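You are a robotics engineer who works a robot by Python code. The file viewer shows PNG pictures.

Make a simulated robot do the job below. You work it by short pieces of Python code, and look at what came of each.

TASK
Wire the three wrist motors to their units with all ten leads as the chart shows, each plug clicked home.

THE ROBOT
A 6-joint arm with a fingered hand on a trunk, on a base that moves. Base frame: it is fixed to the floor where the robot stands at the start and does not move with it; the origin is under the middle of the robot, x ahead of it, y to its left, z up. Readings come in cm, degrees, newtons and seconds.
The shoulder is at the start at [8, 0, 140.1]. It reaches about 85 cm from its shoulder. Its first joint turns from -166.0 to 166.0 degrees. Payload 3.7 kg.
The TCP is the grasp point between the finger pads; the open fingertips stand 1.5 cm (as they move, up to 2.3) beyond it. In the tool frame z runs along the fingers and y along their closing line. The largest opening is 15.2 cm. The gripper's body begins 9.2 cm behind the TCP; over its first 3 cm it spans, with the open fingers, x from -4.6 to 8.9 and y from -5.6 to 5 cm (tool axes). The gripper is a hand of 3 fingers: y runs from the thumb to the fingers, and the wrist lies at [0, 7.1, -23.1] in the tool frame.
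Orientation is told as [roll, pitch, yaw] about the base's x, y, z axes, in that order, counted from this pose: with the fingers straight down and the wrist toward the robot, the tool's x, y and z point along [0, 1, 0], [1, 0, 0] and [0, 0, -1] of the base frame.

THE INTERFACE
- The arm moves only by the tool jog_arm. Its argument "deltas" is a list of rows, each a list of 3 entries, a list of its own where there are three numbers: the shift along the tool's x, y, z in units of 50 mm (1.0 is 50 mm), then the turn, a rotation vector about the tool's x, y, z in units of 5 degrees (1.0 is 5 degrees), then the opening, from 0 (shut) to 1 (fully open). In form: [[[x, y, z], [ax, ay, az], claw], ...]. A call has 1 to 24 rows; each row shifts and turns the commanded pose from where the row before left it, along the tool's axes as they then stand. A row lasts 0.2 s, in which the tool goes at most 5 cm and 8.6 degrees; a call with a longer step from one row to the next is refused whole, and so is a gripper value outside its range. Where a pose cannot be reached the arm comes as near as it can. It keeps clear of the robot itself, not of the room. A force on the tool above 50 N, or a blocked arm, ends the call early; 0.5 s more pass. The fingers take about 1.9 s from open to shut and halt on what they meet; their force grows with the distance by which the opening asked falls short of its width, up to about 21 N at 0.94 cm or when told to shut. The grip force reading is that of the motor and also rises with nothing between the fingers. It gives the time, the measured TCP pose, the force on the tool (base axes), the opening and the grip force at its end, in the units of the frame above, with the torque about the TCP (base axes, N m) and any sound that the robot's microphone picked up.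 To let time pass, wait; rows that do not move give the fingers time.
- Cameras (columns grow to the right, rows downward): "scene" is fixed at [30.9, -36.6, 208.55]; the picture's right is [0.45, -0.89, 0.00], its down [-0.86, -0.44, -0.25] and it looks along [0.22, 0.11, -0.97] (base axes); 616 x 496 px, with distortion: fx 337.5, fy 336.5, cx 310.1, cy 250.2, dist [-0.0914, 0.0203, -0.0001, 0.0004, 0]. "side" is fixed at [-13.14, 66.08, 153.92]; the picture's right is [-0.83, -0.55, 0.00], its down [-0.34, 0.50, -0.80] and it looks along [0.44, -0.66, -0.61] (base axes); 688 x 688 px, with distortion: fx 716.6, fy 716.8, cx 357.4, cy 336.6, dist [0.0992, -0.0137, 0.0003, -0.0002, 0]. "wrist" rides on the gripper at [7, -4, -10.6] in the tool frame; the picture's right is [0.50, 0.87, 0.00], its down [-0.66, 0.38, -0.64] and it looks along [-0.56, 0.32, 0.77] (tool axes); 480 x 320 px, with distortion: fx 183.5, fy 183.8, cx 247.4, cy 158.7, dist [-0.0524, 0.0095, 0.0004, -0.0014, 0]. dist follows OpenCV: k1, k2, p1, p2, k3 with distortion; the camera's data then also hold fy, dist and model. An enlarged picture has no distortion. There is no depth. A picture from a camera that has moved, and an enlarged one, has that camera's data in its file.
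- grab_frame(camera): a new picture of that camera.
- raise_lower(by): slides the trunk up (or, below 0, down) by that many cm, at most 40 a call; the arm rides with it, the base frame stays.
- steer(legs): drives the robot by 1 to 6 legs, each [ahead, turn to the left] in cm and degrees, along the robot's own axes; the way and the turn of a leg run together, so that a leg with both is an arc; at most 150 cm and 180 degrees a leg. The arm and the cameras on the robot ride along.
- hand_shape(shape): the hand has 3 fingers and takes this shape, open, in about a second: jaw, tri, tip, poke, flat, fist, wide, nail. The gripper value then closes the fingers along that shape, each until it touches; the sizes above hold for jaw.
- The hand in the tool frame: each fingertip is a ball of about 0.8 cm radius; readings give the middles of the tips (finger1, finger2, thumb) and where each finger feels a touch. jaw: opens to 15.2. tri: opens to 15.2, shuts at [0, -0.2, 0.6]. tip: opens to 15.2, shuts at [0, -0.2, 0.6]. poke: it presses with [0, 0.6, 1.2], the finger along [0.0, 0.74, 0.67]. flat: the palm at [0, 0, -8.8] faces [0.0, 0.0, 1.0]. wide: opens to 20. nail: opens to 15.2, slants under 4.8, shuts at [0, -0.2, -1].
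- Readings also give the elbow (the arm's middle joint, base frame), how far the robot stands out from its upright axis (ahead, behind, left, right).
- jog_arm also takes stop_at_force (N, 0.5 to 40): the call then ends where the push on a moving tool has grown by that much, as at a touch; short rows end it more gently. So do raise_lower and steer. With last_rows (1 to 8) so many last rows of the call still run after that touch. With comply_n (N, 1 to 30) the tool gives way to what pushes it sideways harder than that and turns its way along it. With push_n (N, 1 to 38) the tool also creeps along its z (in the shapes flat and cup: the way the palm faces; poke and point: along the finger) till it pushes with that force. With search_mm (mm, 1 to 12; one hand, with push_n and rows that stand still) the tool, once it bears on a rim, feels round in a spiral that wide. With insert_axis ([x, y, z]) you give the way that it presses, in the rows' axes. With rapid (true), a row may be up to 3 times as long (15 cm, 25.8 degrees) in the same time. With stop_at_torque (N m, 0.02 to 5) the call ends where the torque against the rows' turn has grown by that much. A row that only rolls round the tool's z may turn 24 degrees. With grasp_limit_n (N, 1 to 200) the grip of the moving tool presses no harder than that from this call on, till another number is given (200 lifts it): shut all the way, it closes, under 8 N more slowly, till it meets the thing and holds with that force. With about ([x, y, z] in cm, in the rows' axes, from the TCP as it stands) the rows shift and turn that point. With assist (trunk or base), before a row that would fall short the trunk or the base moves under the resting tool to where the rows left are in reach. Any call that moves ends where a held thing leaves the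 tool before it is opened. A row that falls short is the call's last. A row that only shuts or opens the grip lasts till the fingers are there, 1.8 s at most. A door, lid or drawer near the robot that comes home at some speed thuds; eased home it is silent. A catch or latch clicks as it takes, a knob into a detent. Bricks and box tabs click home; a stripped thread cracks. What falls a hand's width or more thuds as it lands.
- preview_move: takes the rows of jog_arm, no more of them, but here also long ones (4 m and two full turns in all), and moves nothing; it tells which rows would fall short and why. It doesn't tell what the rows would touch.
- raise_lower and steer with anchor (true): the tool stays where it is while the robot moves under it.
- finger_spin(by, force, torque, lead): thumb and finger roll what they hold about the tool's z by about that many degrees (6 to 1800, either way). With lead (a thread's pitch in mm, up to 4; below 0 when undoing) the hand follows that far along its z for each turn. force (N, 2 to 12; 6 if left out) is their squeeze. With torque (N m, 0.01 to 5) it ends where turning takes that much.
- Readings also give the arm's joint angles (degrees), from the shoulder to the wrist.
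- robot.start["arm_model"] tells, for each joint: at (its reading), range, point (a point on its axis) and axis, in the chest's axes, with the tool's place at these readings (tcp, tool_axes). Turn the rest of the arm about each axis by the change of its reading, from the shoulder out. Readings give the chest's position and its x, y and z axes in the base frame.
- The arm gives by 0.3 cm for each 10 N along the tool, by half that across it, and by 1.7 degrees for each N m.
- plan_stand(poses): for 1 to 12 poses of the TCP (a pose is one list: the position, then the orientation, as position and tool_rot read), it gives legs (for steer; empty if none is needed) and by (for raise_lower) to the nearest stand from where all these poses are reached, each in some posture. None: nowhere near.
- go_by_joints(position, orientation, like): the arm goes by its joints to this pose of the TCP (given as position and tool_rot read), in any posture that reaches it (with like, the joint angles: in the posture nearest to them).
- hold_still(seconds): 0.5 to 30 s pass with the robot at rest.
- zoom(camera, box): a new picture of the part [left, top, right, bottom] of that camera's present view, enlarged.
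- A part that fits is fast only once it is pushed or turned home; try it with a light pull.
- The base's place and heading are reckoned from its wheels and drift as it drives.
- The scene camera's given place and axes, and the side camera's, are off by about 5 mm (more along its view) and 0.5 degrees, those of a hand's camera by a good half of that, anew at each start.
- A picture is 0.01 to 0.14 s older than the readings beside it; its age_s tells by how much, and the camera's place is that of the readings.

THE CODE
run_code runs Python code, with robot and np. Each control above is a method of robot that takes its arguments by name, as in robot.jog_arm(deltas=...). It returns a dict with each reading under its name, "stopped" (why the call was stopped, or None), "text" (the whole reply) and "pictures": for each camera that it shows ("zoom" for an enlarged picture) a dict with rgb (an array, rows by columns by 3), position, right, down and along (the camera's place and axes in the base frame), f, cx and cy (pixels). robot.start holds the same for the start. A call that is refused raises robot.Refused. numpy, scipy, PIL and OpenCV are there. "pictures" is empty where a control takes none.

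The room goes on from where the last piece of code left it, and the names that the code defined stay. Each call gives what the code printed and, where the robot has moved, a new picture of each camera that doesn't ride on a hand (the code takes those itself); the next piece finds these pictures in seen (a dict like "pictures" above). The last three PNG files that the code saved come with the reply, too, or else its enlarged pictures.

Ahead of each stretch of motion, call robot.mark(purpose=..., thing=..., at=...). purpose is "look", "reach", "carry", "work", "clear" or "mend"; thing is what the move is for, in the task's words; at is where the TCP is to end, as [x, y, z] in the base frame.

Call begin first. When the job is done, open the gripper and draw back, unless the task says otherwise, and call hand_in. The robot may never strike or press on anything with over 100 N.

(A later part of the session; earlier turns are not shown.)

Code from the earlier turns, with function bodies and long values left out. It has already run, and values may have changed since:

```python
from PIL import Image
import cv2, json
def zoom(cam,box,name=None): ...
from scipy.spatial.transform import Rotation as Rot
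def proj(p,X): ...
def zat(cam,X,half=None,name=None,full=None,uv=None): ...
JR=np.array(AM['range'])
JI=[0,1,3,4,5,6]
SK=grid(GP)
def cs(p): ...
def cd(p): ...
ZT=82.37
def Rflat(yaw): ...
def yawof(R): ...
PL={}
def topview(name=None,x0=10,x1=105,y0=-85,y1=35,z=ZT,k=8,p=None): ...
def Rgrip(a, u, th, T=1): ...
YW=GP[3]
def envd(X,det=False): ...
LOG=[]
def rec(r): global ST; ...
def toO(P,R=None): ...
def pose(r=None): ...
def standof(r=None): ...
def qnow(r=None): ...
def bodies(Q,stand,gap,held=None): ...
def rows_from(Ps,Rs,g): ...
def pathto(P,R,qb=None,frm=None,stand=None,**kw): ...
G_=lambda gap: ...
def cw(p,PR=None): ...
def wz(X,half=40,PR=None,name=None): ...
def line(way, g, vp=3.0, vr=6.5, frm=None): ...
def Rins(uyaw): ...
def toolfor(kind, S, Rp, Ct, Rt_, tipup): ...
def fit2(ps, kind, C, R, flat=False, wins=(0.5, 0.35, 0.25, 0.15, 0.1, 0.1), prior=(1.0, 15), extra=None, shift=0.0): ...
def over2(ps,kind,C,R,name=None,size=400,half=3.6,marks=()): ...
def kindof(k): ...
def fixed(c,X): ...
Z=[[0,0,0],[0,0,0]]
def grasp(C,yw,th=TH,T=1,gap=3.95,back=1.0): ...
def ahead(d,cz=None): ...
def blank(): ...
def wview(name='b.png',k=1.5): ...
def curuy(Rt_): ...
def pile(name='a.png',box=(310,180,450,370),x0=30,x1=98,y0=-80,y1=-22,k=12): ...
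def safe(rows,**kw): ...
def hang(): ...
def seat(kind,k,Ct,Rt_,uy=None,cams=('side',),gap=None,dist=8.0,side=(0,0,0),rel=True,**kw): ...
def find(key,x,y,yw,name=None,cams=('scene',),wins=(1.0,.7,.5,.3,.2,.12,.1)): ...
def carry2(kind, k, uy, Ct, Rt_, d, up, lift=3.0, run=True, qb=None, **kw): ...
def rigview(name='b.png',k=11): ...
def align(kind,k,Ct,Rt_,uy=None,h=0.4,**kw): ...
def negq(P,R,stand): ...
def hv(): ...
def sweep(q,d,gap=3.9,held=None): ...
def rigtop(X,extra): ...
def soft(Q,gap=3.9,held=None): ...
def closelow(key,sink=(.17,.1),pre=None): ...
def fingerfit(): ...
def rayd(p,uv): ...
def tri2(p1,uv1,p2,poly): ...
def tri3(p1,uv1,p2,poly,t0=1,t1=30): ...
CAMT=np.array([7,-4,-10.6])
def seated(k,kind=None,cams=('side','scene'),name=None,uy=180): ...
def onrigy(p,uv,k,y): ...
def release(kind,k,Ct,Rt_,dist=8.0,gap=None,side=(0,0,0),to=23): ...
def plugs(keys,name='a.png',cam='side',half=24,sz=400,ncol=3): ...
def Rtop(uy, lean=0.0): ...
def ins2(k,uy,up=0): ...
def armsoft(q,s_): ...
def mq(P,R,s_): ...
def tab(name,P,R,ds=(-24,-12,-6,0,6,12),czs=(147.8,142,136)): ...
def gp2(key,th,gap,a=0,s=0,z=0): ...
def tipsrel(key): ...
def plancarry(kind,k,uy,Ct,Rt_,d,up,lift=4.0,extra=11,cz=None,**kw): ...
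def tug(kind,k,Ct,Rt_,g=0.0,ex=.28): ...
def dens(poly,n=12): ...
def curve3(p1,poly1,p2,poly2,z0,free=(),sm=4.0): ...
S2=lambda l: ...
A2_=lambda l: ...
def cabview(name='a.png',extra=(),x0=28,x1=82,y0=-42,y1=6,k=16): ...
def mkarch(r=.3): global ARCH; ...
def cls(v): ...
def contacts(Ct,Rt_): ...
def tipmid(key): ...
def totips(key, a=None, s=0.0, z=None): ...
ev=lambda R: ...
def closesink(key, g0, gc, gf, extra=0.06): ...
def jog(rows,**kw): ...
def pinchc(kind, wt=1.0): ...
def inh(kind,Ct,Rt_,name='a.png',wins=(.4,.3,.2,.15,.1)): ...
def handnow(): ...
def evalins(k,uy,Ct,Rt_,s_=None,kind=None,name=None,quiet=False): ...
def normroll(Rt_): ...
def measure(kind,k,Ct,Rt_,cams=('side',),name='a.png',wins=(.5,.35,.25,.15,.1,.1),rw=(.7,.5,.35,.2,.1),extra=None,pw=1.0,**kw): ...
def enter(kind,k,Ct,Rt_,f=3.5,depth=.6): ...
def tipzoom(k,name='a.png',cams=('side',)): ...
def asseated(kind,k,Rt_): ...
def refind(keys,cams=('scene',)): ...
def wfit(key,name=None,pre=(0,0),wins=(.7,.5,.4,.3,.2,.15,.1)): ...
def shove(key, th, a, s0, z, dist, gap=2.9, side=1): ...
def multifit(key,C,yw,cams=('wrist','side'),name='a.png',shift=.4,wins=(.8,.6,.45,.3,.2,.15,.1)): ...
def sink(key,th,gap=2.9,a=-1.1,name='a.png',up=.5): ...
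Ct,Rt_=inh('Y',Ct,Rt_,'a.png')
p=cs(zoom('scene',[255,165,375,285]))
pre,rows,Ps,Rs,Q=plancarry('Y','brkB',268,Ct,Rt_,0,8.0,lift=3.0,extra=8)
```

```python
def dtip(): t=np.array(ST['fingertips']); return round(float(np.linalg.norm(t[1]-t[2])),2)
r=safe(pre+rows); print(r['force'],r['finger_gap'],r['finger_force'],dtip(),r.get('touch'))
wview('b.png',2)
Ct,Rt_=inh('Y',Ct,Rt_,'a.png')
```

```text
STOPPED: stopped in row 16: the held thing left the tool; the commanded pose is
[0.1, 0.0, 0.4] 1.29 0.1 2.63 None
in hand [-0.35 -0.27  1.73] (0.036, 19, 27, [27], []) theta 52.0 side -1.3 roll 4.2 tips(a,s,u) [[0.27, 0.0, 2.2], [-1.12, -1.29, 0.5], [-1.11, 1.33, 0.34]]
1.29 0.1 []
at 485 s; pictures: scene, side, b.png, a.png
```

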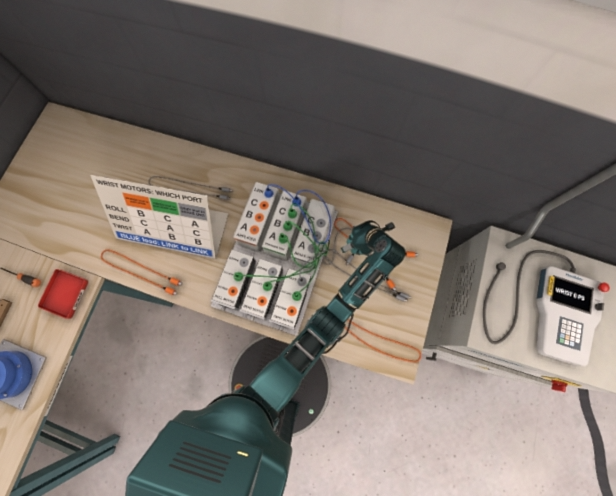

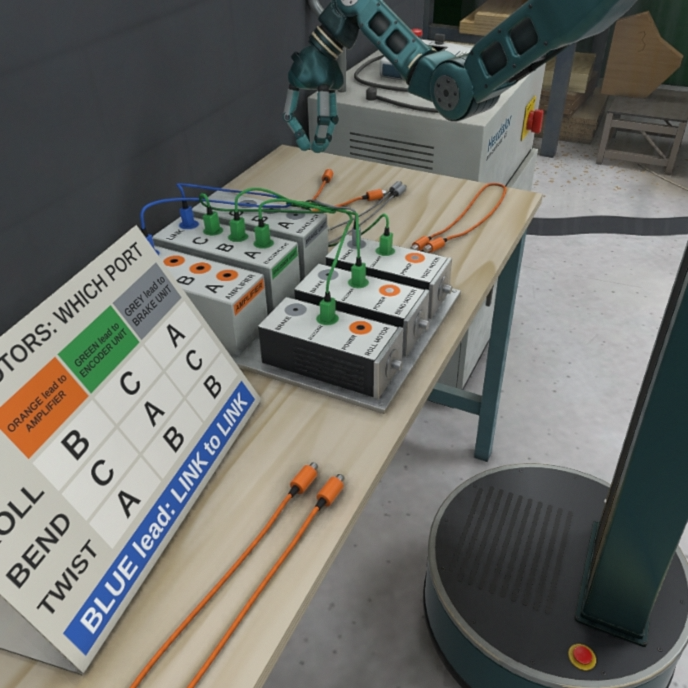

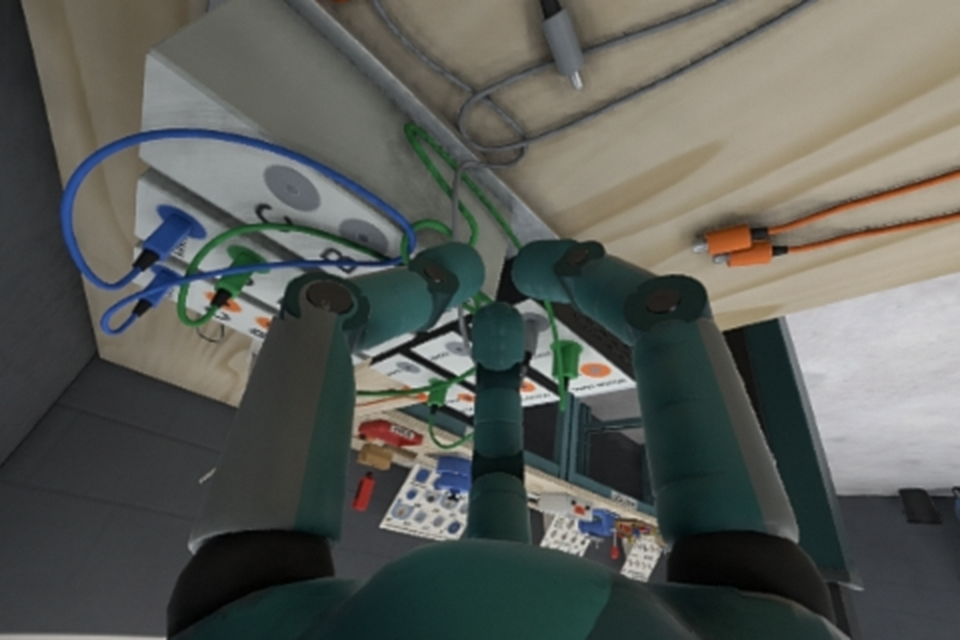

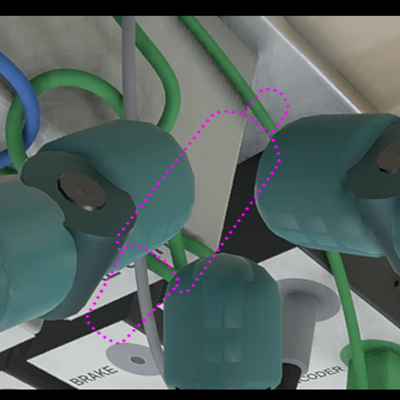

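```python
print(ST['text'][:600]); print(pose()[0])
pile('a.png',x0=38,x1=90,y0=-72,y1=-20,k=16)
p=wz(np.array([57,-37,ZT+.8]),half=110); Image.fromarray(p['rgb']).resize((960,640),Image.LANCZOS).save('b.png')
zat('side',np.array([60,-45,ZT]),half=60,name='c.png')
```

```text
time: 485.0
position: [62.97, -35.76, 101.4]
tool_rot: [-19.4, 0.5, -154.9]
force: [0.1, 0.0, 0.4]
moment: [-0.03, -0.01, -0.02]
finger_gap: 1.29
finger_force: 0.1
shape: jaw
fingertips: [[1.22, 0.81, 0.6], [-1.33, 0.72, 0.63], [-0.02, -1.56, 0.57]]
joint angles: [25.3, 41.6, 0.0, 72.9, 37.7, -89.6, 155.5]
elbow: [35.28, -39.29, 115.2]
joints allow a turn about the tool's z of: [10.0, -70.0]
trunk travel left (down, up): [-74.7, 9.3]
robot x, y, heading: [2.79, -34.14, 10.6]
stands out: [67.6, 26.8, 30.4, 30.4]
chest position: [3.02, -34.37, 138.58]
chest axes: [[0.9829, 0.1843, 0.0], [-0.1843
[ 63.69 -35.49 101.74]
at 485 s; pictures: a.png, b.png, c.png
```

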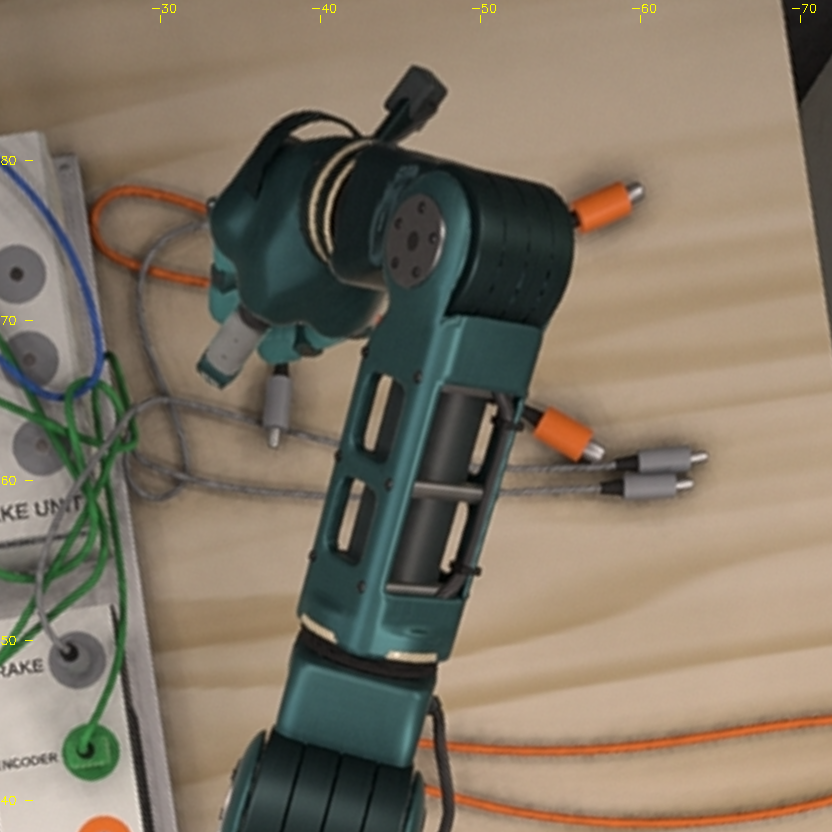

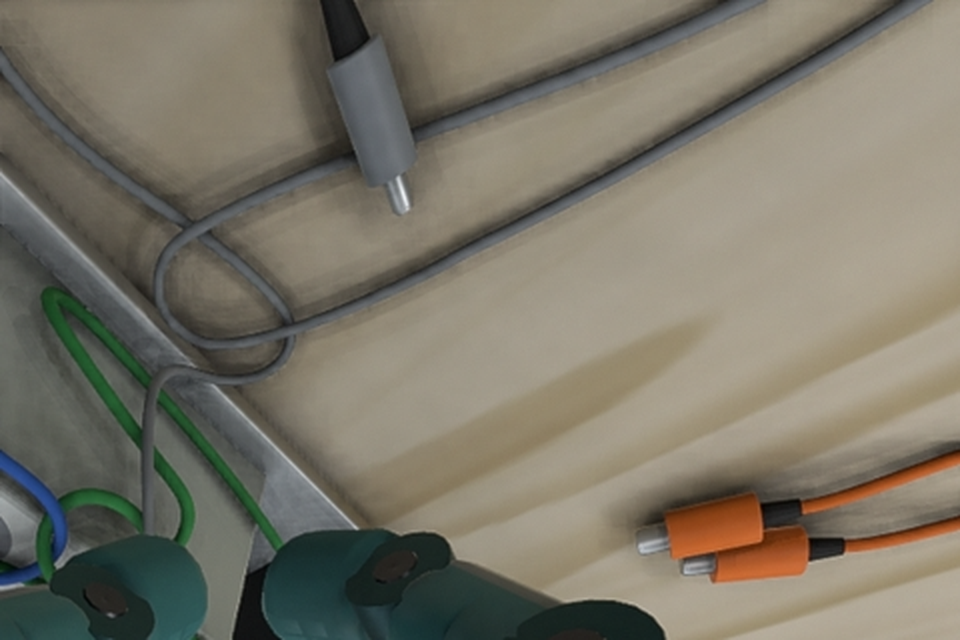

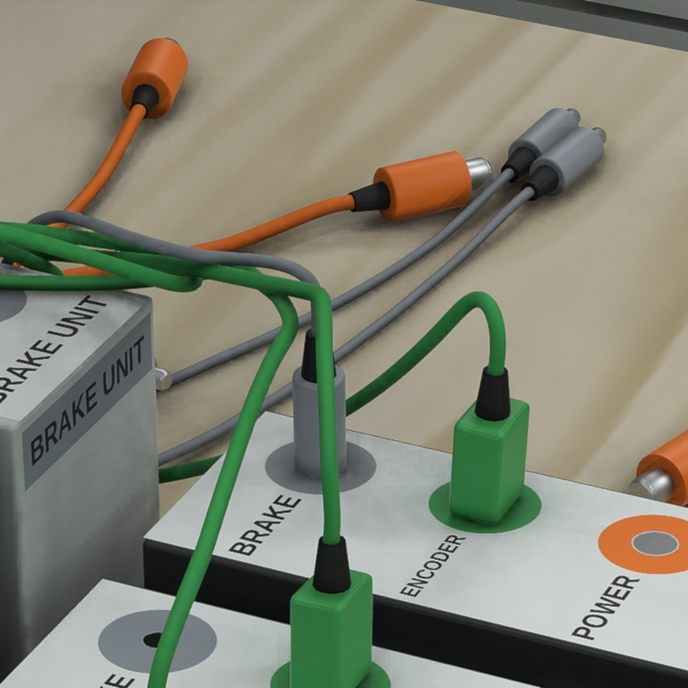

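```python
PL['Y1b']=('Y',np.array([65.0,-37.3,ZT+.95]),177.)
kind,C,yw=PL['Y1b']; ps=[cw(wz(C,half=45)),fixed('scene',C-[.4,0,0])]; ps[1]['position']=ps[1]['position']+np.array([.4,0,0])
C2,R2,q=fit2(ps,'Y',C,Rflat(yw),flat=False,wins=(.8,.6,.45,.3,.2,.15,.1),shift=.4); print(C2-[0,0,ZT],R2[:,0],yawof(R2),q); over2(ps,'Y',C2,R2,'a.png',size=400,half=4.5)
PL['Y1b']=('Y',C2,yawof(R2)); Y1bR=R2
p=wz(np.array([62,-30.5,ZT+.8]),half=35); Image.fromarray(p['rgb']).resize((960,640),Image.LANCZOS).save('b.png')
for th in (35,42,48): tab('th%d'%th,*gp2('Y1b',th,2.9),ds=(0,6,12,18),czs=(139,132,125))
for i in (150,151,152,153,155,157,170,171,172): print(i,LOG[i]['fingertips'])
```

```text
[ 64.97 -37.58   1.9 ] [-0.99  0.12  0.  ] 173.2884494097655 (0.014, 246, 273, [141, 132], [[-0.26, 0.03]])
th35                --         --         --      20/ 10/ 5 |     --         --      16/ 10/ 5   6/  5/-1 |     --         --       3/  4/-1     --    
th42                --         --         --         --     |     --         --         --       7/  8/ 2 |     --         --       6/  8/ 3     --    
th48                --         --         --         --     |     --         --         --      10/  7/ 6 |     --         --         --         --    
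150 [[1.94, 1.16, 0.5], [-1.9, 1.1, 0.56], [0.01, -2.09, 0.61]]
151 [[1.14, 0.64, 0.42], [-1.37, 0.77, 0.56], [0.01, -1.58, 0.64]]
152 [[0.35, 0.27, -0.07], [-1.29, 0.88, 0.45], [0.01, -1.48, 0.52]]
153 [[0.6, 0.3, 0.05], [-1.29, 0.88, 0.45], [0.05, -1.64, 0.61]]
155 [[0.7, 0.39, 0.27], [-1.31, 0.65, 0.44], [0.05, -1.64, 0.61]]
157 [[0.61, 0.43, 0.23], [-1.26, 0.8, 0.44], [-0.1, -1.58, 0.6]]
170 [[2.02, 1.08, 0.57], [-2.0, 1.08, 0.53], [-0.02, -2.22, 0.63]]
171 [[0.52, 0.37, 0.08], [-1.18, 0.73, 0.46], [-0.01, -1.57, 0.53]]
172 [[0.35, 0.29, 0.02], [-1.18, 0.73, 0.46], [-0.01, -1.57, 0.53]]
at 485 s; pictures: a.png, b.png
```

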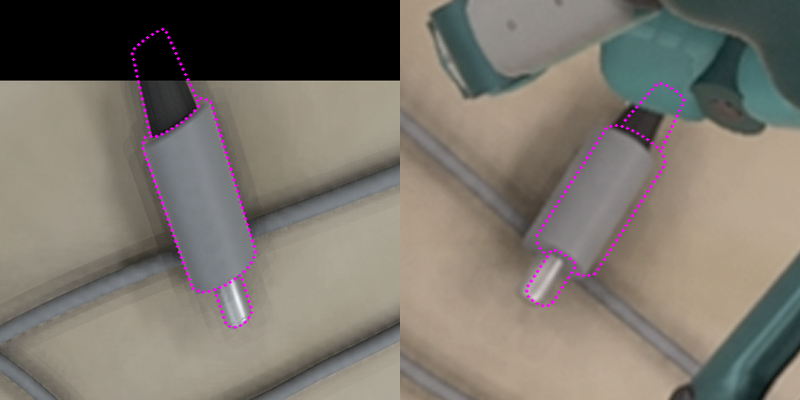

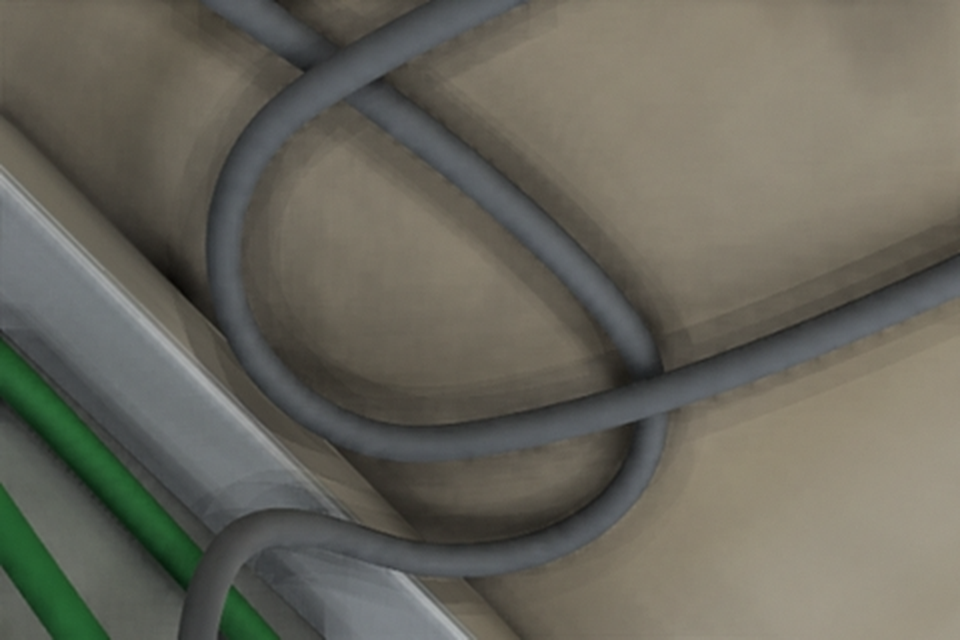

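```python
kind,C,yw=PL['Y1b']; tip=C+Y1bR[:,0]*2.75
pw_=cw(wz(tip,half=25)); psd=cd(zat('side',tip,half=14)); psc=cs(zat('scene',C,half=14))
ims=[]
for p in (pw_,psd,psc):
    im=p['rgb'].copy(); 
    for dz in (0,-.5,-1.):
        # along the wrist ray
        d=(tip-pw_['position']); X=tip+d/d[2]*dz
        u=proj(p,X); cv2.circle(im,(int(u[0]),int(u[1])),3,(255,0,255) if dz==0 else (255,255,0),-1)
    ims.append(cv2.resize(im,(int(480*im.shape[1]/im.shape[0]),480)))
Image.fromarray(np.hstack(ims)).save('a.png')
Cg,Rg=Ct,Rt_
for k,uy in (('brkB',268),('brkB',240),('brkC',268),('bend_brake',290),('bend_brake',270)):
    tab('%s %d'%(k,uy),*toolfor('Y',SK[k],Rins(YW+uy),Ct,Rt_,0),ds=(0,6,12,18),czs=(147,139,132))
for key in ('Y2a','Y2b'): tab(key,*gp2(key,48,2.9),ds=(0,6,12,18),czs=(147,139,132))
for th in (40,44,48): tab('th%d'%th,*gp2('Y1b',th,2.9),ds=(15,18,21),czs=(139,136,133))
```

```text
brkB 268          2/ 20/17  41/ 19/13  35/ 16/10  29/ 14/ 7 |  32/ 17/11  25/ 13/ 7  22/  9/ 4  20/  7/ 1 |  20/ 12/ 7  13/  8/ 4   9/  5/ 1   7/  2/-1
brkB 240         17/ 17/11  15/ 16/ 9  15/ 15/ 8  19/ 14/ 7 |   1/ 13/ 8     --       1/  9/ 5   4/  8/ 4 |     --         --         --         --    
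brkC 268            --      16/ 20/16  40/ 18/11  34/ 15/ 8 |     --      31/ 15/ 8  25/ 11/ 5  21/  8/ 2 |  29/ 15/ 9  19/  9/ 4  13/  6/ 1   9/  3/-0
bend_brake 290   32/ 12/ 6  28/ 12/ 6  25/ 12/ 5  11/ 12/ 5 |  24/ 10/ 4  21/ 10/ 4  18/  9/ 3  13/  9/ 3 |  16/  6/ 2  13/  4/ 2  12/  3/ 1   8/  2/-0
bend_brake 270   32/ 12/ 5  33/ 12/ 5   6/ 12/ 5 -20/ 12/ 5 |  17/ 11/ 5  17/ 11/ 5   8/ 11/ 5 -21/ 11/ 5 |   4/  8/ 4   3/  7/ 4   5/  7/ 3  -8/  7/ 3
Y2a                 --      31/ 15/10  48/ 14/ 9  56/ 12/ 7 |  43/ 13/ 9  59/ 11/ 8  60/  9/ 6  47/  8/ 3 |  56/  8/ 8  52/  5/ 7  45/  2/ 4  37/  1/ 3
Y2b                 --      25/ 15/12  44/ 14/10  55/ 13/ 7 |  37/ 14/10  55/ 12/ 8  63/  9/ 6  54/  8/ 4 |  56/  8/ 9  53/  5/ 7  48/  3/ 5  39/  1/ 3
th40                --      16/  9/ 9  17/  9/ 5 |     --      15/  9/ 5  10/  8/ 2 |  14/  9/ 5   8/  8/ 2   4/  5/-0
th44                --         --      19/  8/ 8 |     --      16/  8/ 8  11/  8/ 4 |     --      10/  8/ 4   5/  7/ 2
th48                --         --         --     |     --         --      13/  7/ 7 |     --      14/  7/ 8   6/  7/ 4
at 485 s; pictures: a.png
```

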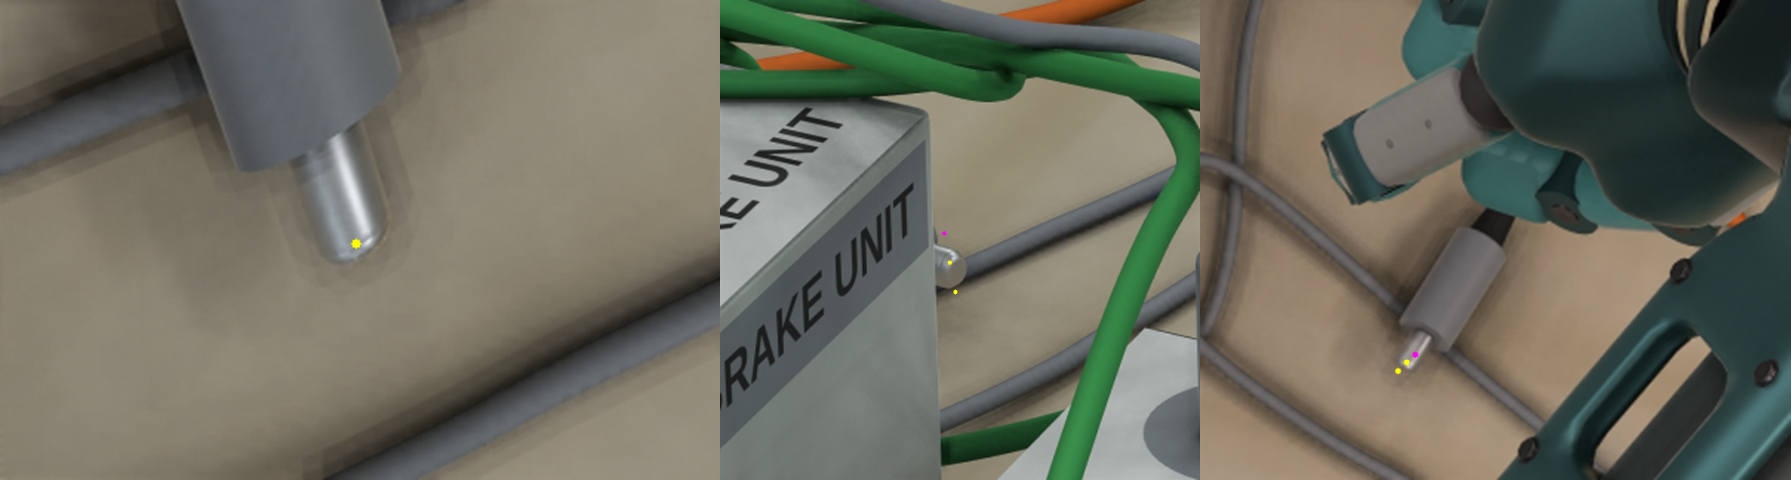

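```python
d=(C2-pw_['position']); Cn=C2+d/d[2]*(-.65); print(Cn-[0,0,ZT])
PL['Y1b']=('Y',np.r_[Cn[:2],ZT+.775],173.5)
for th in (44,46,48): tab('th%d'%th,*gp2('Y1b',th,2.9),ds=(18,19,20,21,22),czs=(138.9,136))
s_=ahead(20); print(s_)
Ph,Rh=gp2('Y1b',46,2.9,-1.5,0,7.0)
tab('hover',Ph,Rh,ds=(18,20,22),czs=(138.9,136))
blank()
```

```text
[ 64.8  -37.45   1.25]
th44                --       4/  9/ 9  17/  9/ 9  18/  9/ 8  16/  9/ 6 |  17/  9/ 8  14/  9/ 6  12/  9/ 5  11/  9/ 4   9/  9/ 3
th46                --         --       1/  8/ 9  16/  8/ 9  17/  8/ 8 |   3/  8/ 9  17/  8/ 8  14/  8/ 6  11/  8/ 5  10/  8/ 4
th48                --         --         --         --      15/  7/ 9 |     --       2/  7/ 9  16/  7/ 8  13/  7/ 7  11/  7/ 5
(np.float64(23.400092609969434), np.float64(-30.415046621993394), 10.620007230965921, np.float64(138.92003337086157))
hover            13/  6/13   7/  6/ 9   4/  6/ 8 |   5/  6/ 9   1/  6/ 7     --
at 485 s; pictures: a.png
```

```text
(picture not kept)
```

```python
th=44
Ph,Rh=gp2('Y1b',th,2.9,-1.5,1.5,6.0); tab('hover',Ph,Rh,ds=(20,),czs=(138.9,))
hd=Rflat(standof()[2])[:,0]*20
PAD=3.0
Ps,Rs,Q=pathto(Ph-hd,Rh,qb=negq(Ph-hd,Rh,standof()),gap=2.9,extra=8)
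PAD=2.0
print(np.c_[np.arange(len(Q)),Ps,Ps+Rs@CAMT,Q[:,JI],soft(Q,2.9)][::2].round().astype(int))
for d in (0,5,10,15,20):
    P,R,X,rad,loc=bodies(Q[-1:],ahead(d),2.9); print(d,(envd(X[0])-rad).min().round(1),(rigtop(X[0],0)-rad+PAD).min().round(1))
blank()
```

```text
hover             9/  7/ 9
rows 42 len 32 arm clr 14.9 hand clr 2.9 margin 6.9 zmax 102 q [ 25.  41.   0.  73.  38. -90. 156.] [  17.   38.    0.   49.  -35. -106. -138.]
[[   0   64  -35  102   72  -43  109   25   41   73   38  -90  156    9]
 [   2   64  -36  101   72  -41  109   25   42   71   38  -91  145    8]
 [   4   64  -36   99   73  -39  109   24   42   69   39  -93  132    8]
 [   6   64  -37   98   73  -37  108   23   42   66   39  -95  118    7]
 [   8   64  -37   96   72  -35  107   22   42   63   38  -98  103    6]
 [  10   65  -38   95   71  -33  106   22   42   60   37 -101   89    5]
 [  12   65  -38   93   70  -32  104   22   42   58   35 -103   74    5]
 [  14   65  -39   92   68  -31  103   22   42   55   32 -105   59    4]
 [  16   65  -39   91   65  -31  102   23   42   52   28 -107   43    4]
 [  18   65  -39   90   63  -32  100   24   42   49   23 -108   27    5]
 [  20   65  -40   89   60  -33   99   25   42   47   18 -108   11    5]
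 [  22   64  -40   88   58  -34   98   25   43   45   13 -108   -5    4]
 [  24   63  -40   88   55  -36   98   26   43   43    8 -108  -21    4]
 [  26   62  -41   88   53  -38   98   27   43   42    2 -108  -36    6]
 [  28   60  -41   88   51  -41   98   27   44   42   -4 -108  -50    7]
 [  30   58  -41   88   50  -43   98   27   44   42   -9 -108  -65    7]
 [  32   56  -41   88   49  -46   99   26   44   43  -15 -108  -79    7]
 [  34   54  -42   89   49  -47   99   25   43   44  -20 -108  -92    8]
 [  36   52  -42   89   49  -49  100   23   42   45  -25 -107 -105    9]
 [  38   50  -42   90   49  -50  101   21   41   47  -29 -107 -118    9]
 [  40   48  -43   90   50  -50  101   19   40   48  -33 -106 -130    8]
 [  42   47  -43   91   51  -50  101   17   38   49  -35 -106 -138    7]]
0 6.0 7.4
5 6.0 6.7
10 6.0 6.4
15 6.0 6.6
20 6.0 7.2
at 485 s; pictures: a.png
```

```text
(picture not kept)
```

```python
P0_,R0_=gp2('Y1b',44,1.75); kind,C,yw=PL['Y1b']; Cx_,Rx_=R0_.T@(C+[0,0,.1]-P0_),R0_.T@Rflat(yw); print(Cx_,Ct)
def qtab(k,uys,Ct,Rt_,sts):
    for uy in uys:
        P,R=toolfor(kindof(k),SK[k],Rins(YW+uy),Ct,Rt_,0); o=[]
        for s_ in sts:
            q=negq(P,R,s_); o.append(mq(P,R,s_)+(' q5 %4.0f q6 %4.0f q7 %4.0f'%(q[4],q[5],q[6]) if q is not None else ' '*24))
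        print(k,uy,' | '.join(o))
qtab('brkB',(150,165,180,195,210,225,240,250,260),Cx_,Rx_,[ahead(20,147.5),ahead(10,147.5),ahead(0,147.5)])
print(JR)
for uy in (180,210,225,240): evalins('brkB',uy,Cx_,Rx_,s_=ahead(20,147.5))
blank()
```

```text
[-0.22 -0.13  1.51] [-0.35 -0.27  1.73]
brkB 150   9/ 11/ 4 q5  -72 q6 -106 q7  -46 |  20/ 11/ 4 q5  -72 q6  -95 q7  -47 |  28/ 11/ 5 q5  -73 q6  -87 q7  -41
brkB 165   8/ 11/ 4 q5  -72 q6  -89 q7  -50 |  37/ 11/ 4 q5  -72 q6  -78 q7  -55 |  44/ 11/ 4 q5  -73 q6  -71 q7  -52
brkB 180 -19/ 11/ 4 q5  -72 q6  -64 q7  -55 |  30/ 11/ 4 q5  -68 q6  -56 q7  -64 |  64/ 11/ 4 q5  -68 q6  -51 q7  -63
brkB 195 -40/ 10/ 3 q5  -62 q6  -31 q7  -72 |  18/ 10/ 3 q5  -52 q6  -32 q7  -83 |  62/ 10/ 3 q5  -53 q6  -30 q7  -83
brkB 210     --                             |  22/ 11/ 4 q5    9 q6  -19 q7 -148 |  34/ 11/ 4 q5   -1 q6  -18 q7 -138
brkB 225  -4/ 12/ 6 q5   65 q6  -43 q7  149 |  10/ 13/ 6 q5   54 q6  -34 q7  162 |   8/ 13/ 7 q5   53 q6  -27 q7  164
brkB 240  23/ 13/ 7 q5   69 q6  -63 q7  142 |  26/ 14/ 8 q5   67 q6  -52 q7  146 |  31/ 16/10 q5   70 q6  -43 q7  141
brkB 250  34/ 13/ 7 q5   71 q6  -73 q7  138 |  33/ 15/ 9 q5   71 q6  -62 q7  139 |  36/ 17/12 q5   76 q6  -53 q7  130
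brkB 260  33/ 14/ 7 q5   72 q6  -82 q7  135 |  39/ 17/11 q5   73 q6  -71 q7  133 |  13/ 18/14 q5   81 q6  -61 q7  115
[[-164.  164.]
 [ -66.  124.]
 [   0.    0.]
 [   2.  147.]
 [-164.  164.]
 [-115.   55.]
 [-172.  172.]]
brkB 180 -18/ 10/ 3 hard {'units': (0.2, 1)} soft {'G1': (0.1, 1), 'G3': (-0.4, 1), 'B': (-0.3, 1)} cam [ 53.5 -32.2 100.7]
brkB 210     --     hard {'units': (0.2, 1)} soft {'G1': (-0.8, 1), 'G3': (-0.4, 7), 'B': (-0.8, 1)} cam [ 59.5 -36.5 100.7]
brkB 225  -3/ 12/ 5 hard {'units': (0.2, 1)} soft {'G1': (-0.9, 1), 'G3': (-0.4, 7), 'B': (-0.7, 1)} cam [ 63.2 -37.3 100.7]
brkB 240  24/ 13/ 6 hard {'units': (0.4, 0)} soft {'G1': (-0.1, 1), 'G3': (0.1, 7), 'B': (-0.4, 1)} cam [ 66.9 -37.2 100.7]
at 485 s; pictures: a.png
```

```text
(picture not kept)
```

```python
def gsym(C,yw,th,gap,back,roll):
    P,R=grasp(C,yw,th,1,gap,back); return P,R@Rot.from_euler('z',roll,degrees=True).as_matrix()
kind,C,yw=PL['Y1b']
for th in (35,42):
  for roll in (0,120,-120):
    o=[]
    for CC_,y_ in ((C,yw-180),(np.array([53,-50,C[2]]),65)):
        P,R=gsym(CC_,y_,th,2.9,-.7,roll); q=negq(P,R,standof())
        o.append('%s %s cam %s'%(mq(P,R,standof()),None if q is None else q[4:].round(),(P+R@CAMT).round(1)))
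    print(th,roll,' | '.join(o))
P,R=grasp(np.array([53,-50,C[2]]),-115,48,1,2.9,1.05); print(mq(P,R,standof()),negq(P,R,standof()))
blank()
```

```text
35 0  33/ 13/ 8 [ 35. -82.  40.] cam [ 64.1 -30.4  95.6] |     --     None cam [ 46.1 -48.4  95.6]
35 120   6/  5/ 1 [ -13.   -8. -166.] cam [ 62.5 -44.2  95.6] |     --     None cam [ 58.7 -54.3  95.6]
35 -120  32/  7/ 1 [-36. -83. -37.] cam [ 53.5 -36.1  88.7] |  18/ 15/17 [  18.  -63. -154.] cam [ 48.1 -60.3  88.7]
42 0  38/ 12/ 7 [ 37. -77.  35.] cam [ 62.7 -30.2  95.3] |     --     None cam [ 45.4 -49.7  95.3]
42 120  14/  4/ 1 [-150.   -4.  -29.] cam [ 61.  -44.1  95.2] |     --     None cam [ 58.1 -55.7  95.2]
42 -120  37/  6/-0 [-37. -78. -32.] cam [ 52.9 -36.1  87.2] |  14/ 16/18 [  27.  -62. -158.] cam [ 47.9 -60.8  87.2]
  2/  6/ 1 [ 11.63  23.34   0.    60.75 -37.78 -63.9  170.15]
at 485 s; pictures: a.png
```

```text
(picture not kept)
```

```python
def jawpose(C,yw,lone,side,ztip,off=.5):
    # upright hand; finger 'lone' (az in tool) on the plug's left (side=1) or right (-1); tips' middles at ztip over the table
    u=Rflat(yw)[:,1]*side; R=Rgrip(u,[0,0,1.],0,lone); P=np.r_[C[:2],ZT+ztip+.6]-u*off; return P,R
kind,C,yw=PL['Y1b']; Cd=np.array([53,-52,C[2]])
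for lone in (1,0,2):
  for side in (1,-1):
    o=[]
    for CC_,y_ in ((C,yw),(Cd,265)):
        P,R=jawpose(CC_,y_,lone,side,1.2); q=negq(P,R,standof())
        o.append('%s %s cam %s'%(mq(P,R,standof()),None if q is None else q[4:].round(),(P+R@CAMT).round(1)))
    print(lone,side,' | '.join(o))
for y_ in (255,265,275):
    P,R=grasp(Cd,y_,50,1,2.9,1.05); print(y_,mq(P,R,standof()),negq(P,R,standof()).round())
print(qnow()); blank()
```

```text
1 1  33/ 13/ 8 [ 25. -54. 139.] cam [ 71.3 -41.8  94.8] |   6/ 18/19 [  23. -109.   36.] cam [ 57.2 -45.4  94.8]
1 -1     --     None cam [ 58.3 -33.1  94.8] |  43/ 13/10 [ -30.  -69. -129.] cam [ 48.8 -58.6  94.8]
0 1     --     None cam [ 57.4 -40.1  94.8] |  19/ 14/14 [ 17. -62. 153.] cam [ 55.9 -59.3  94.8]
0 -1     --     None cam [ 72.1 -34.8  94.8] |     --     None cam [ 50.1 -44.7  94.8]
2 1     --     None cam [ 65.8 -28.9  94.8] |  15/ 16/11 [ -38. -100.  -74.] cam [ 44.5 -51.2  94.8]
2 -1  36/ 10/ 5 [ -27.  -55. -136.] cam [ 63.8 -45.9  94.8] |  26/ 18/16 [ 40. -89.  91.] cam [ 61.5 -52.8  94.8]
255  15/  7/ 1 [ 14.  18.   0.  68. -35. -59. 157.]
265  28/  6/ 2 [ 15.  12.   0.  76. -28. -55. 144.]
275  42/  7/ 3 [ 17.   7.   0.  83. -19. -52. 130.]
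[ 25.3  41.6   0.   72.9  37.7 -89.6 155.5]
at 485 s; pictures: a.png
```

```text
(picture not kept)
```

```python
P1,R1=jawpose(C,yw,1,1,4.0)
PAD=3.0; Ps,Rs,Q=pathto(P1,R1,qb=negq(P1,R1,standof()),gap=3.9,extra=6); PAD=2.0; print(soft(Q,3.9).round(1))
robot.mark(purpose='mend',thing='grey lead',at=toO(P1).tolist())
r=safe(rows_from(Ps,Rs,G_(3.9)),grasp_limit_n=6)
Cw_=np.array([64.8,-37.45,ZT+1.25])
pw2=cw(wz(Cw_,half=62))
C2,R2,q=fit2([pw2],'Y',Cw_,Rflat(173.5),flat=False,wins=(.6,.45,.3,.2,.15,.1)); print(C2-[0,0,ZT],R2[:,0],yawof(R2),q); over2([pw2],'Y',C2,R2,'a.png',size=500,half=4.5)
wview('b.png',2)
```

```text
rows 6 len 15 arm clr 14.1 hand clr 3.0 margin 16.3 zmax 102 q [ 25.  41.   0.  73.  38. -90. 156.] [ 19.  32.   0.  62.  23. -61. 142.]
[8.8 7.7 6.1 4.9 3.8 3.1 2.8]
[ 64.82 -37.35   1.31] [-0.99  0.09  0.1 ] 174.99546170268783 (0.019, 131, 141, [141], [])
at 487 s; pictures: scene, side, a.png, b.png
```

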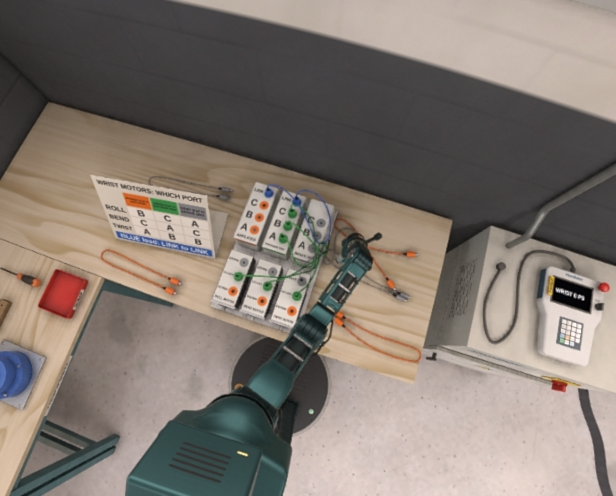

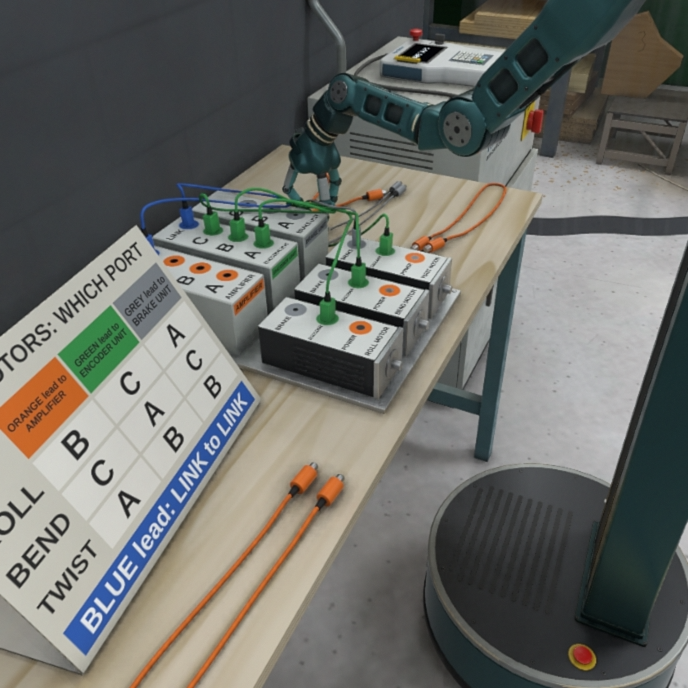

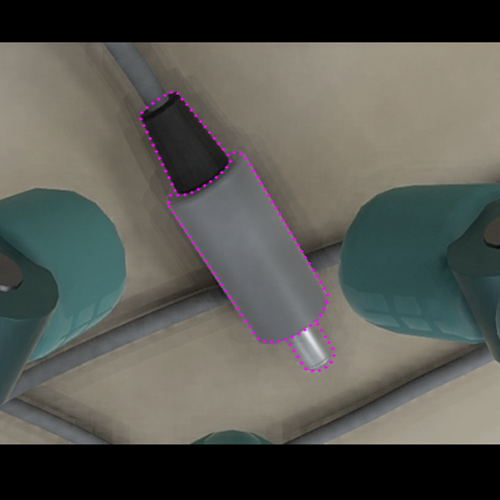

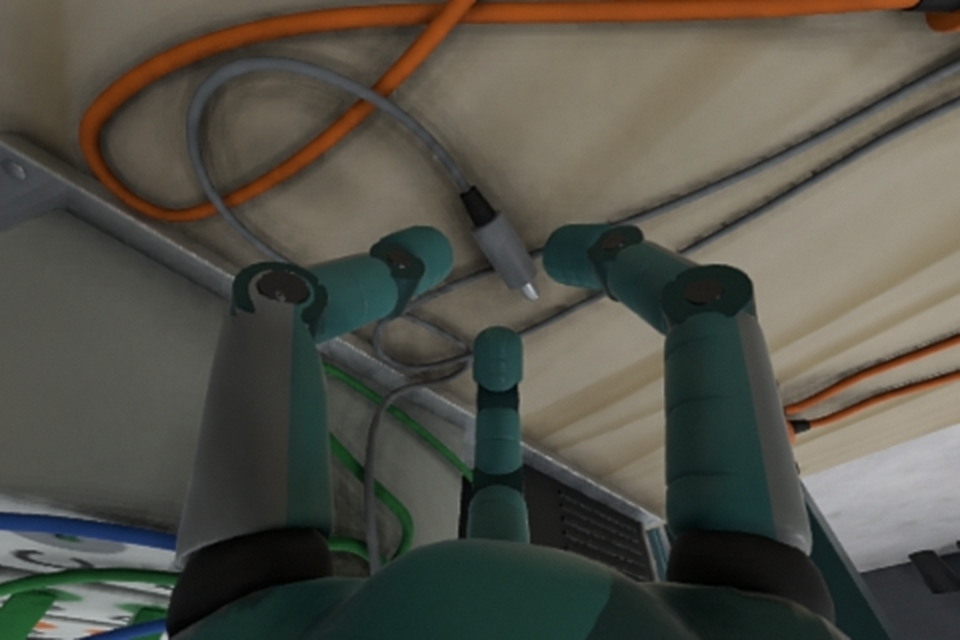

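```python
PL['Y1b']=('Y',C2,yawof(R2)); kind,C,yw=PL['Y1b']
P1,R1=jawpose(C,yw,1,1,1.25)
r=jog(line([(P1+[0,0,1.],R1),(P1,R1)],G_(3.9),vp=[.9,.4]),stop_at_force=2.5); print(tipsrel('Y1b'),r['force'],r.get('touch'))
if not r['stopped']:
    r=jog([Z+[G_(3.2)],Z+[G_(2.6)],Z+[G_(2.1)]]+[Z+[G_(2.1)]]*2,grasp_limit_n=6); print(tipsrel('Y1b'),r['force'],r.get('touch'),r['finger_gap'],r['finger_force'])
p=wz(C,half=70); Image.fromarray(p['rgb']).resize((960,640),Image.LANCZOS).save('b.png')
```

```text
[[0.03, 2.1, 1.17], [2.37, -2.04, 1.2], [-2.36, -2.06, 1.24]] [-0.5, 0.3, 0.4] None
[[0.06, 1.23, 1.26], [1.69, -1.59, 1.3], [-1.43, -1.44, 1.28]] [0.6, 0.4, 0.3] [[1.09, 0.59, 0.41], [-1.02, 1.08, 0.55], [0.49, -1.41, 0.6]] 2.53 5.8
at 491 s; pictures: scene, side, b.png
```

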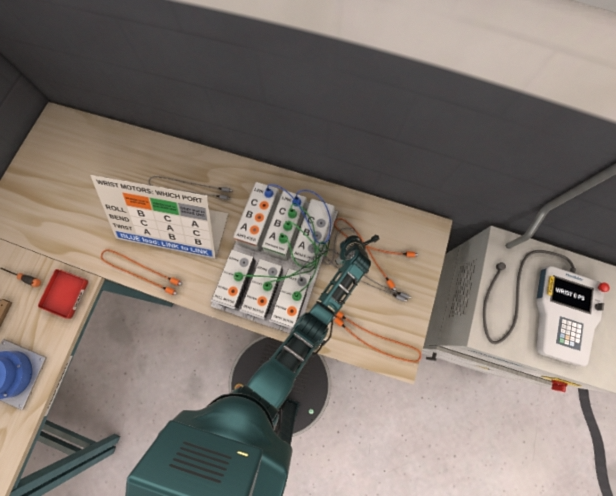

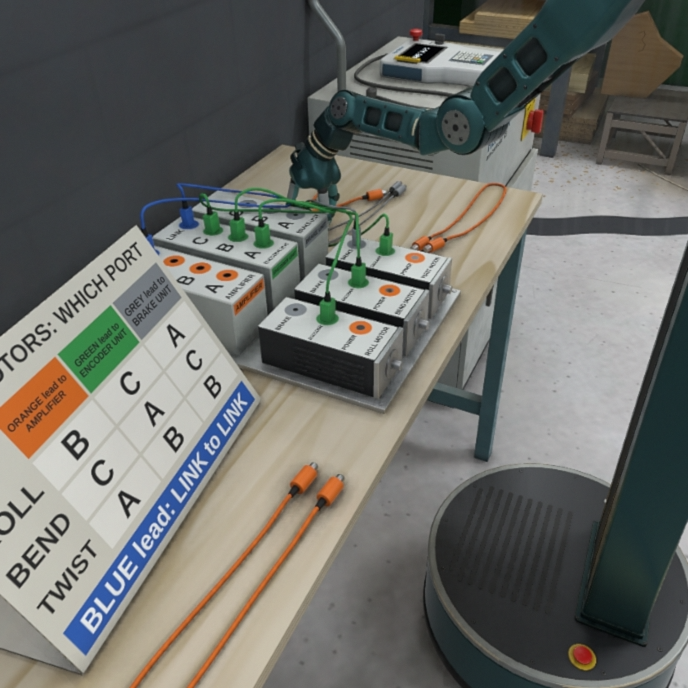

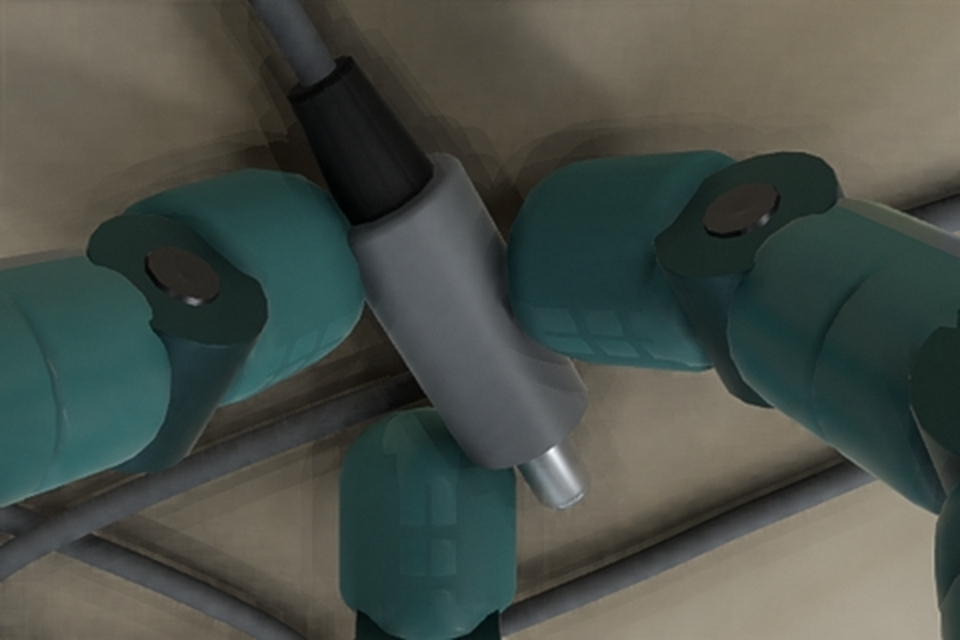

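```python
GRIP=G_(2.1); z0=1.25
way=[jawpose(np.array(c),y_,1,1,z) for c,y_,z in [([64.8,-37.35],175,2.4),([63.5,-37.8],182,3.6),([58.5,-41],212,3.6),([55,-47],244,3.4),([54,-55],266,2.6)]]
print([mq(P,R,standof()) for P,R in way])
robot.mark(purpose='mend',thing='grey lead',at=toO(way[-1][0]).tolist())
r=safe(line(way,0.0,vp=[.7,1.2,1.5,1.8,1.6],vr=7)); print(r['force'],r.get('touch'),r['finger_gap'],r['finger_force'])
wview('b.png',2); pile('a.png',x0=38,x1=90,y0=-72,y1=-20,k=16)
```

```text
[' 33/ 14/ 8', ' 40/ 14/ 9', ' 27/ 15/11', '  6/ 19/15', '    --    ']
Traceback (most recent call last):
  File "code213", line 6, in <module>
    r=safe(line(way,0.0,vp=[.7,1.2,1.5,1.8,1.6],vr=7)); print(r['force'],r.get('touch'),r['finger_gap'],r['finger_force'])
  File "code65", line 24, in safe
    t=robot.preview_move(deltas=rows[i:i+24])['text']; assert t.startswith('every row'),t
                                                              ~~~~~~~~~~~~^^^^^^^^^^^^^
AssertionError: would fall short: row 20 (row 20: the arm is stretched; short by 1.1 cm and 3.0 degrees; no clear posture reaches the last pose from here; it does with the tool turned by [-5.0, -14.0, 0.0] degrees about the base axes; with assist the robot looks for a place from which the rows are in reach)
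fingertips at the last pose, as now bent (base frame): [[54.7, -55.4, 84.8], [51.8, -56.8, 84.9], [52.1, -53.7, 84.8]]
at 491 s; pictures: scene, side
```

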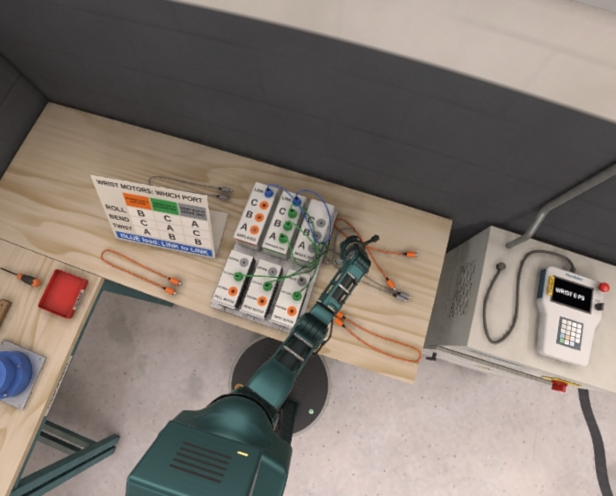

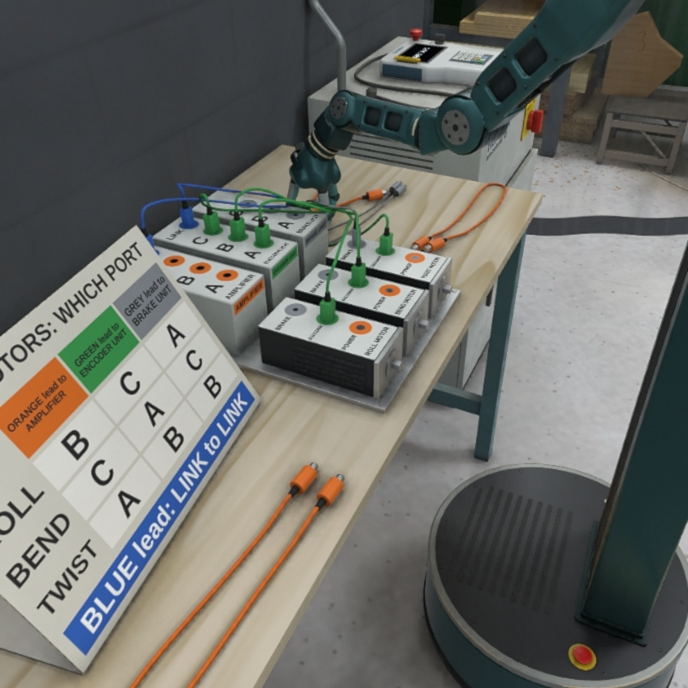

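```python
def jl(c,y_,z,lean):
    P,R=jawpose(np.array(c),y_,1,1,z); pv=np.r_[c,ZT+z]; Rr=Rot.from_rotvec(-Rflat(y_)[:,0]*np.radians(-lean)).as_matrix()
    return pv+Rr@(P-pv),Rr@R
way=[jl(*a) for a in [([64.8,-37.35],175,2.4,0),([63.5,-37.8],182,3.6,0),([58.5,-41],212,3.6,3),([55,-47],244,3.4,8),([54,-55],266,2.6,11)]]
print([mq(P,R,standof()) for P,R in way],way[-1][1][:,2],mq(*jl([54,-56],268,1.1,11),standof()))
assert way[-1][1][0,2]>0
r=safe(line(way,0.0,vp=[.7,1.2,1.5,1.8,1.6],vr=7)); print(r['force'],r.get('touch'),r['finger_gap'],r['finger_force'])
wview('b.png',2); pile('a.png',x0=38,x1=90,y0=-72,y1=-20,k=16)
```

```text
[' 33/ 14/ 8', ' 40/ 14/ 9', ' 28/ 15/11', '  7/ 16/14', '  3/ 18/18'] [ 0.19 -0.01 -0.98]   8/ 16/20
[0.1, -0.5, -0.4] [[1.12, 0.58, 0.55], [-0.99, 1.09, 0.62], [0.62, -1.39, 0.52]] 2.53 6.4
at 496 s; pictures: scene, side, b.png, a.png
```

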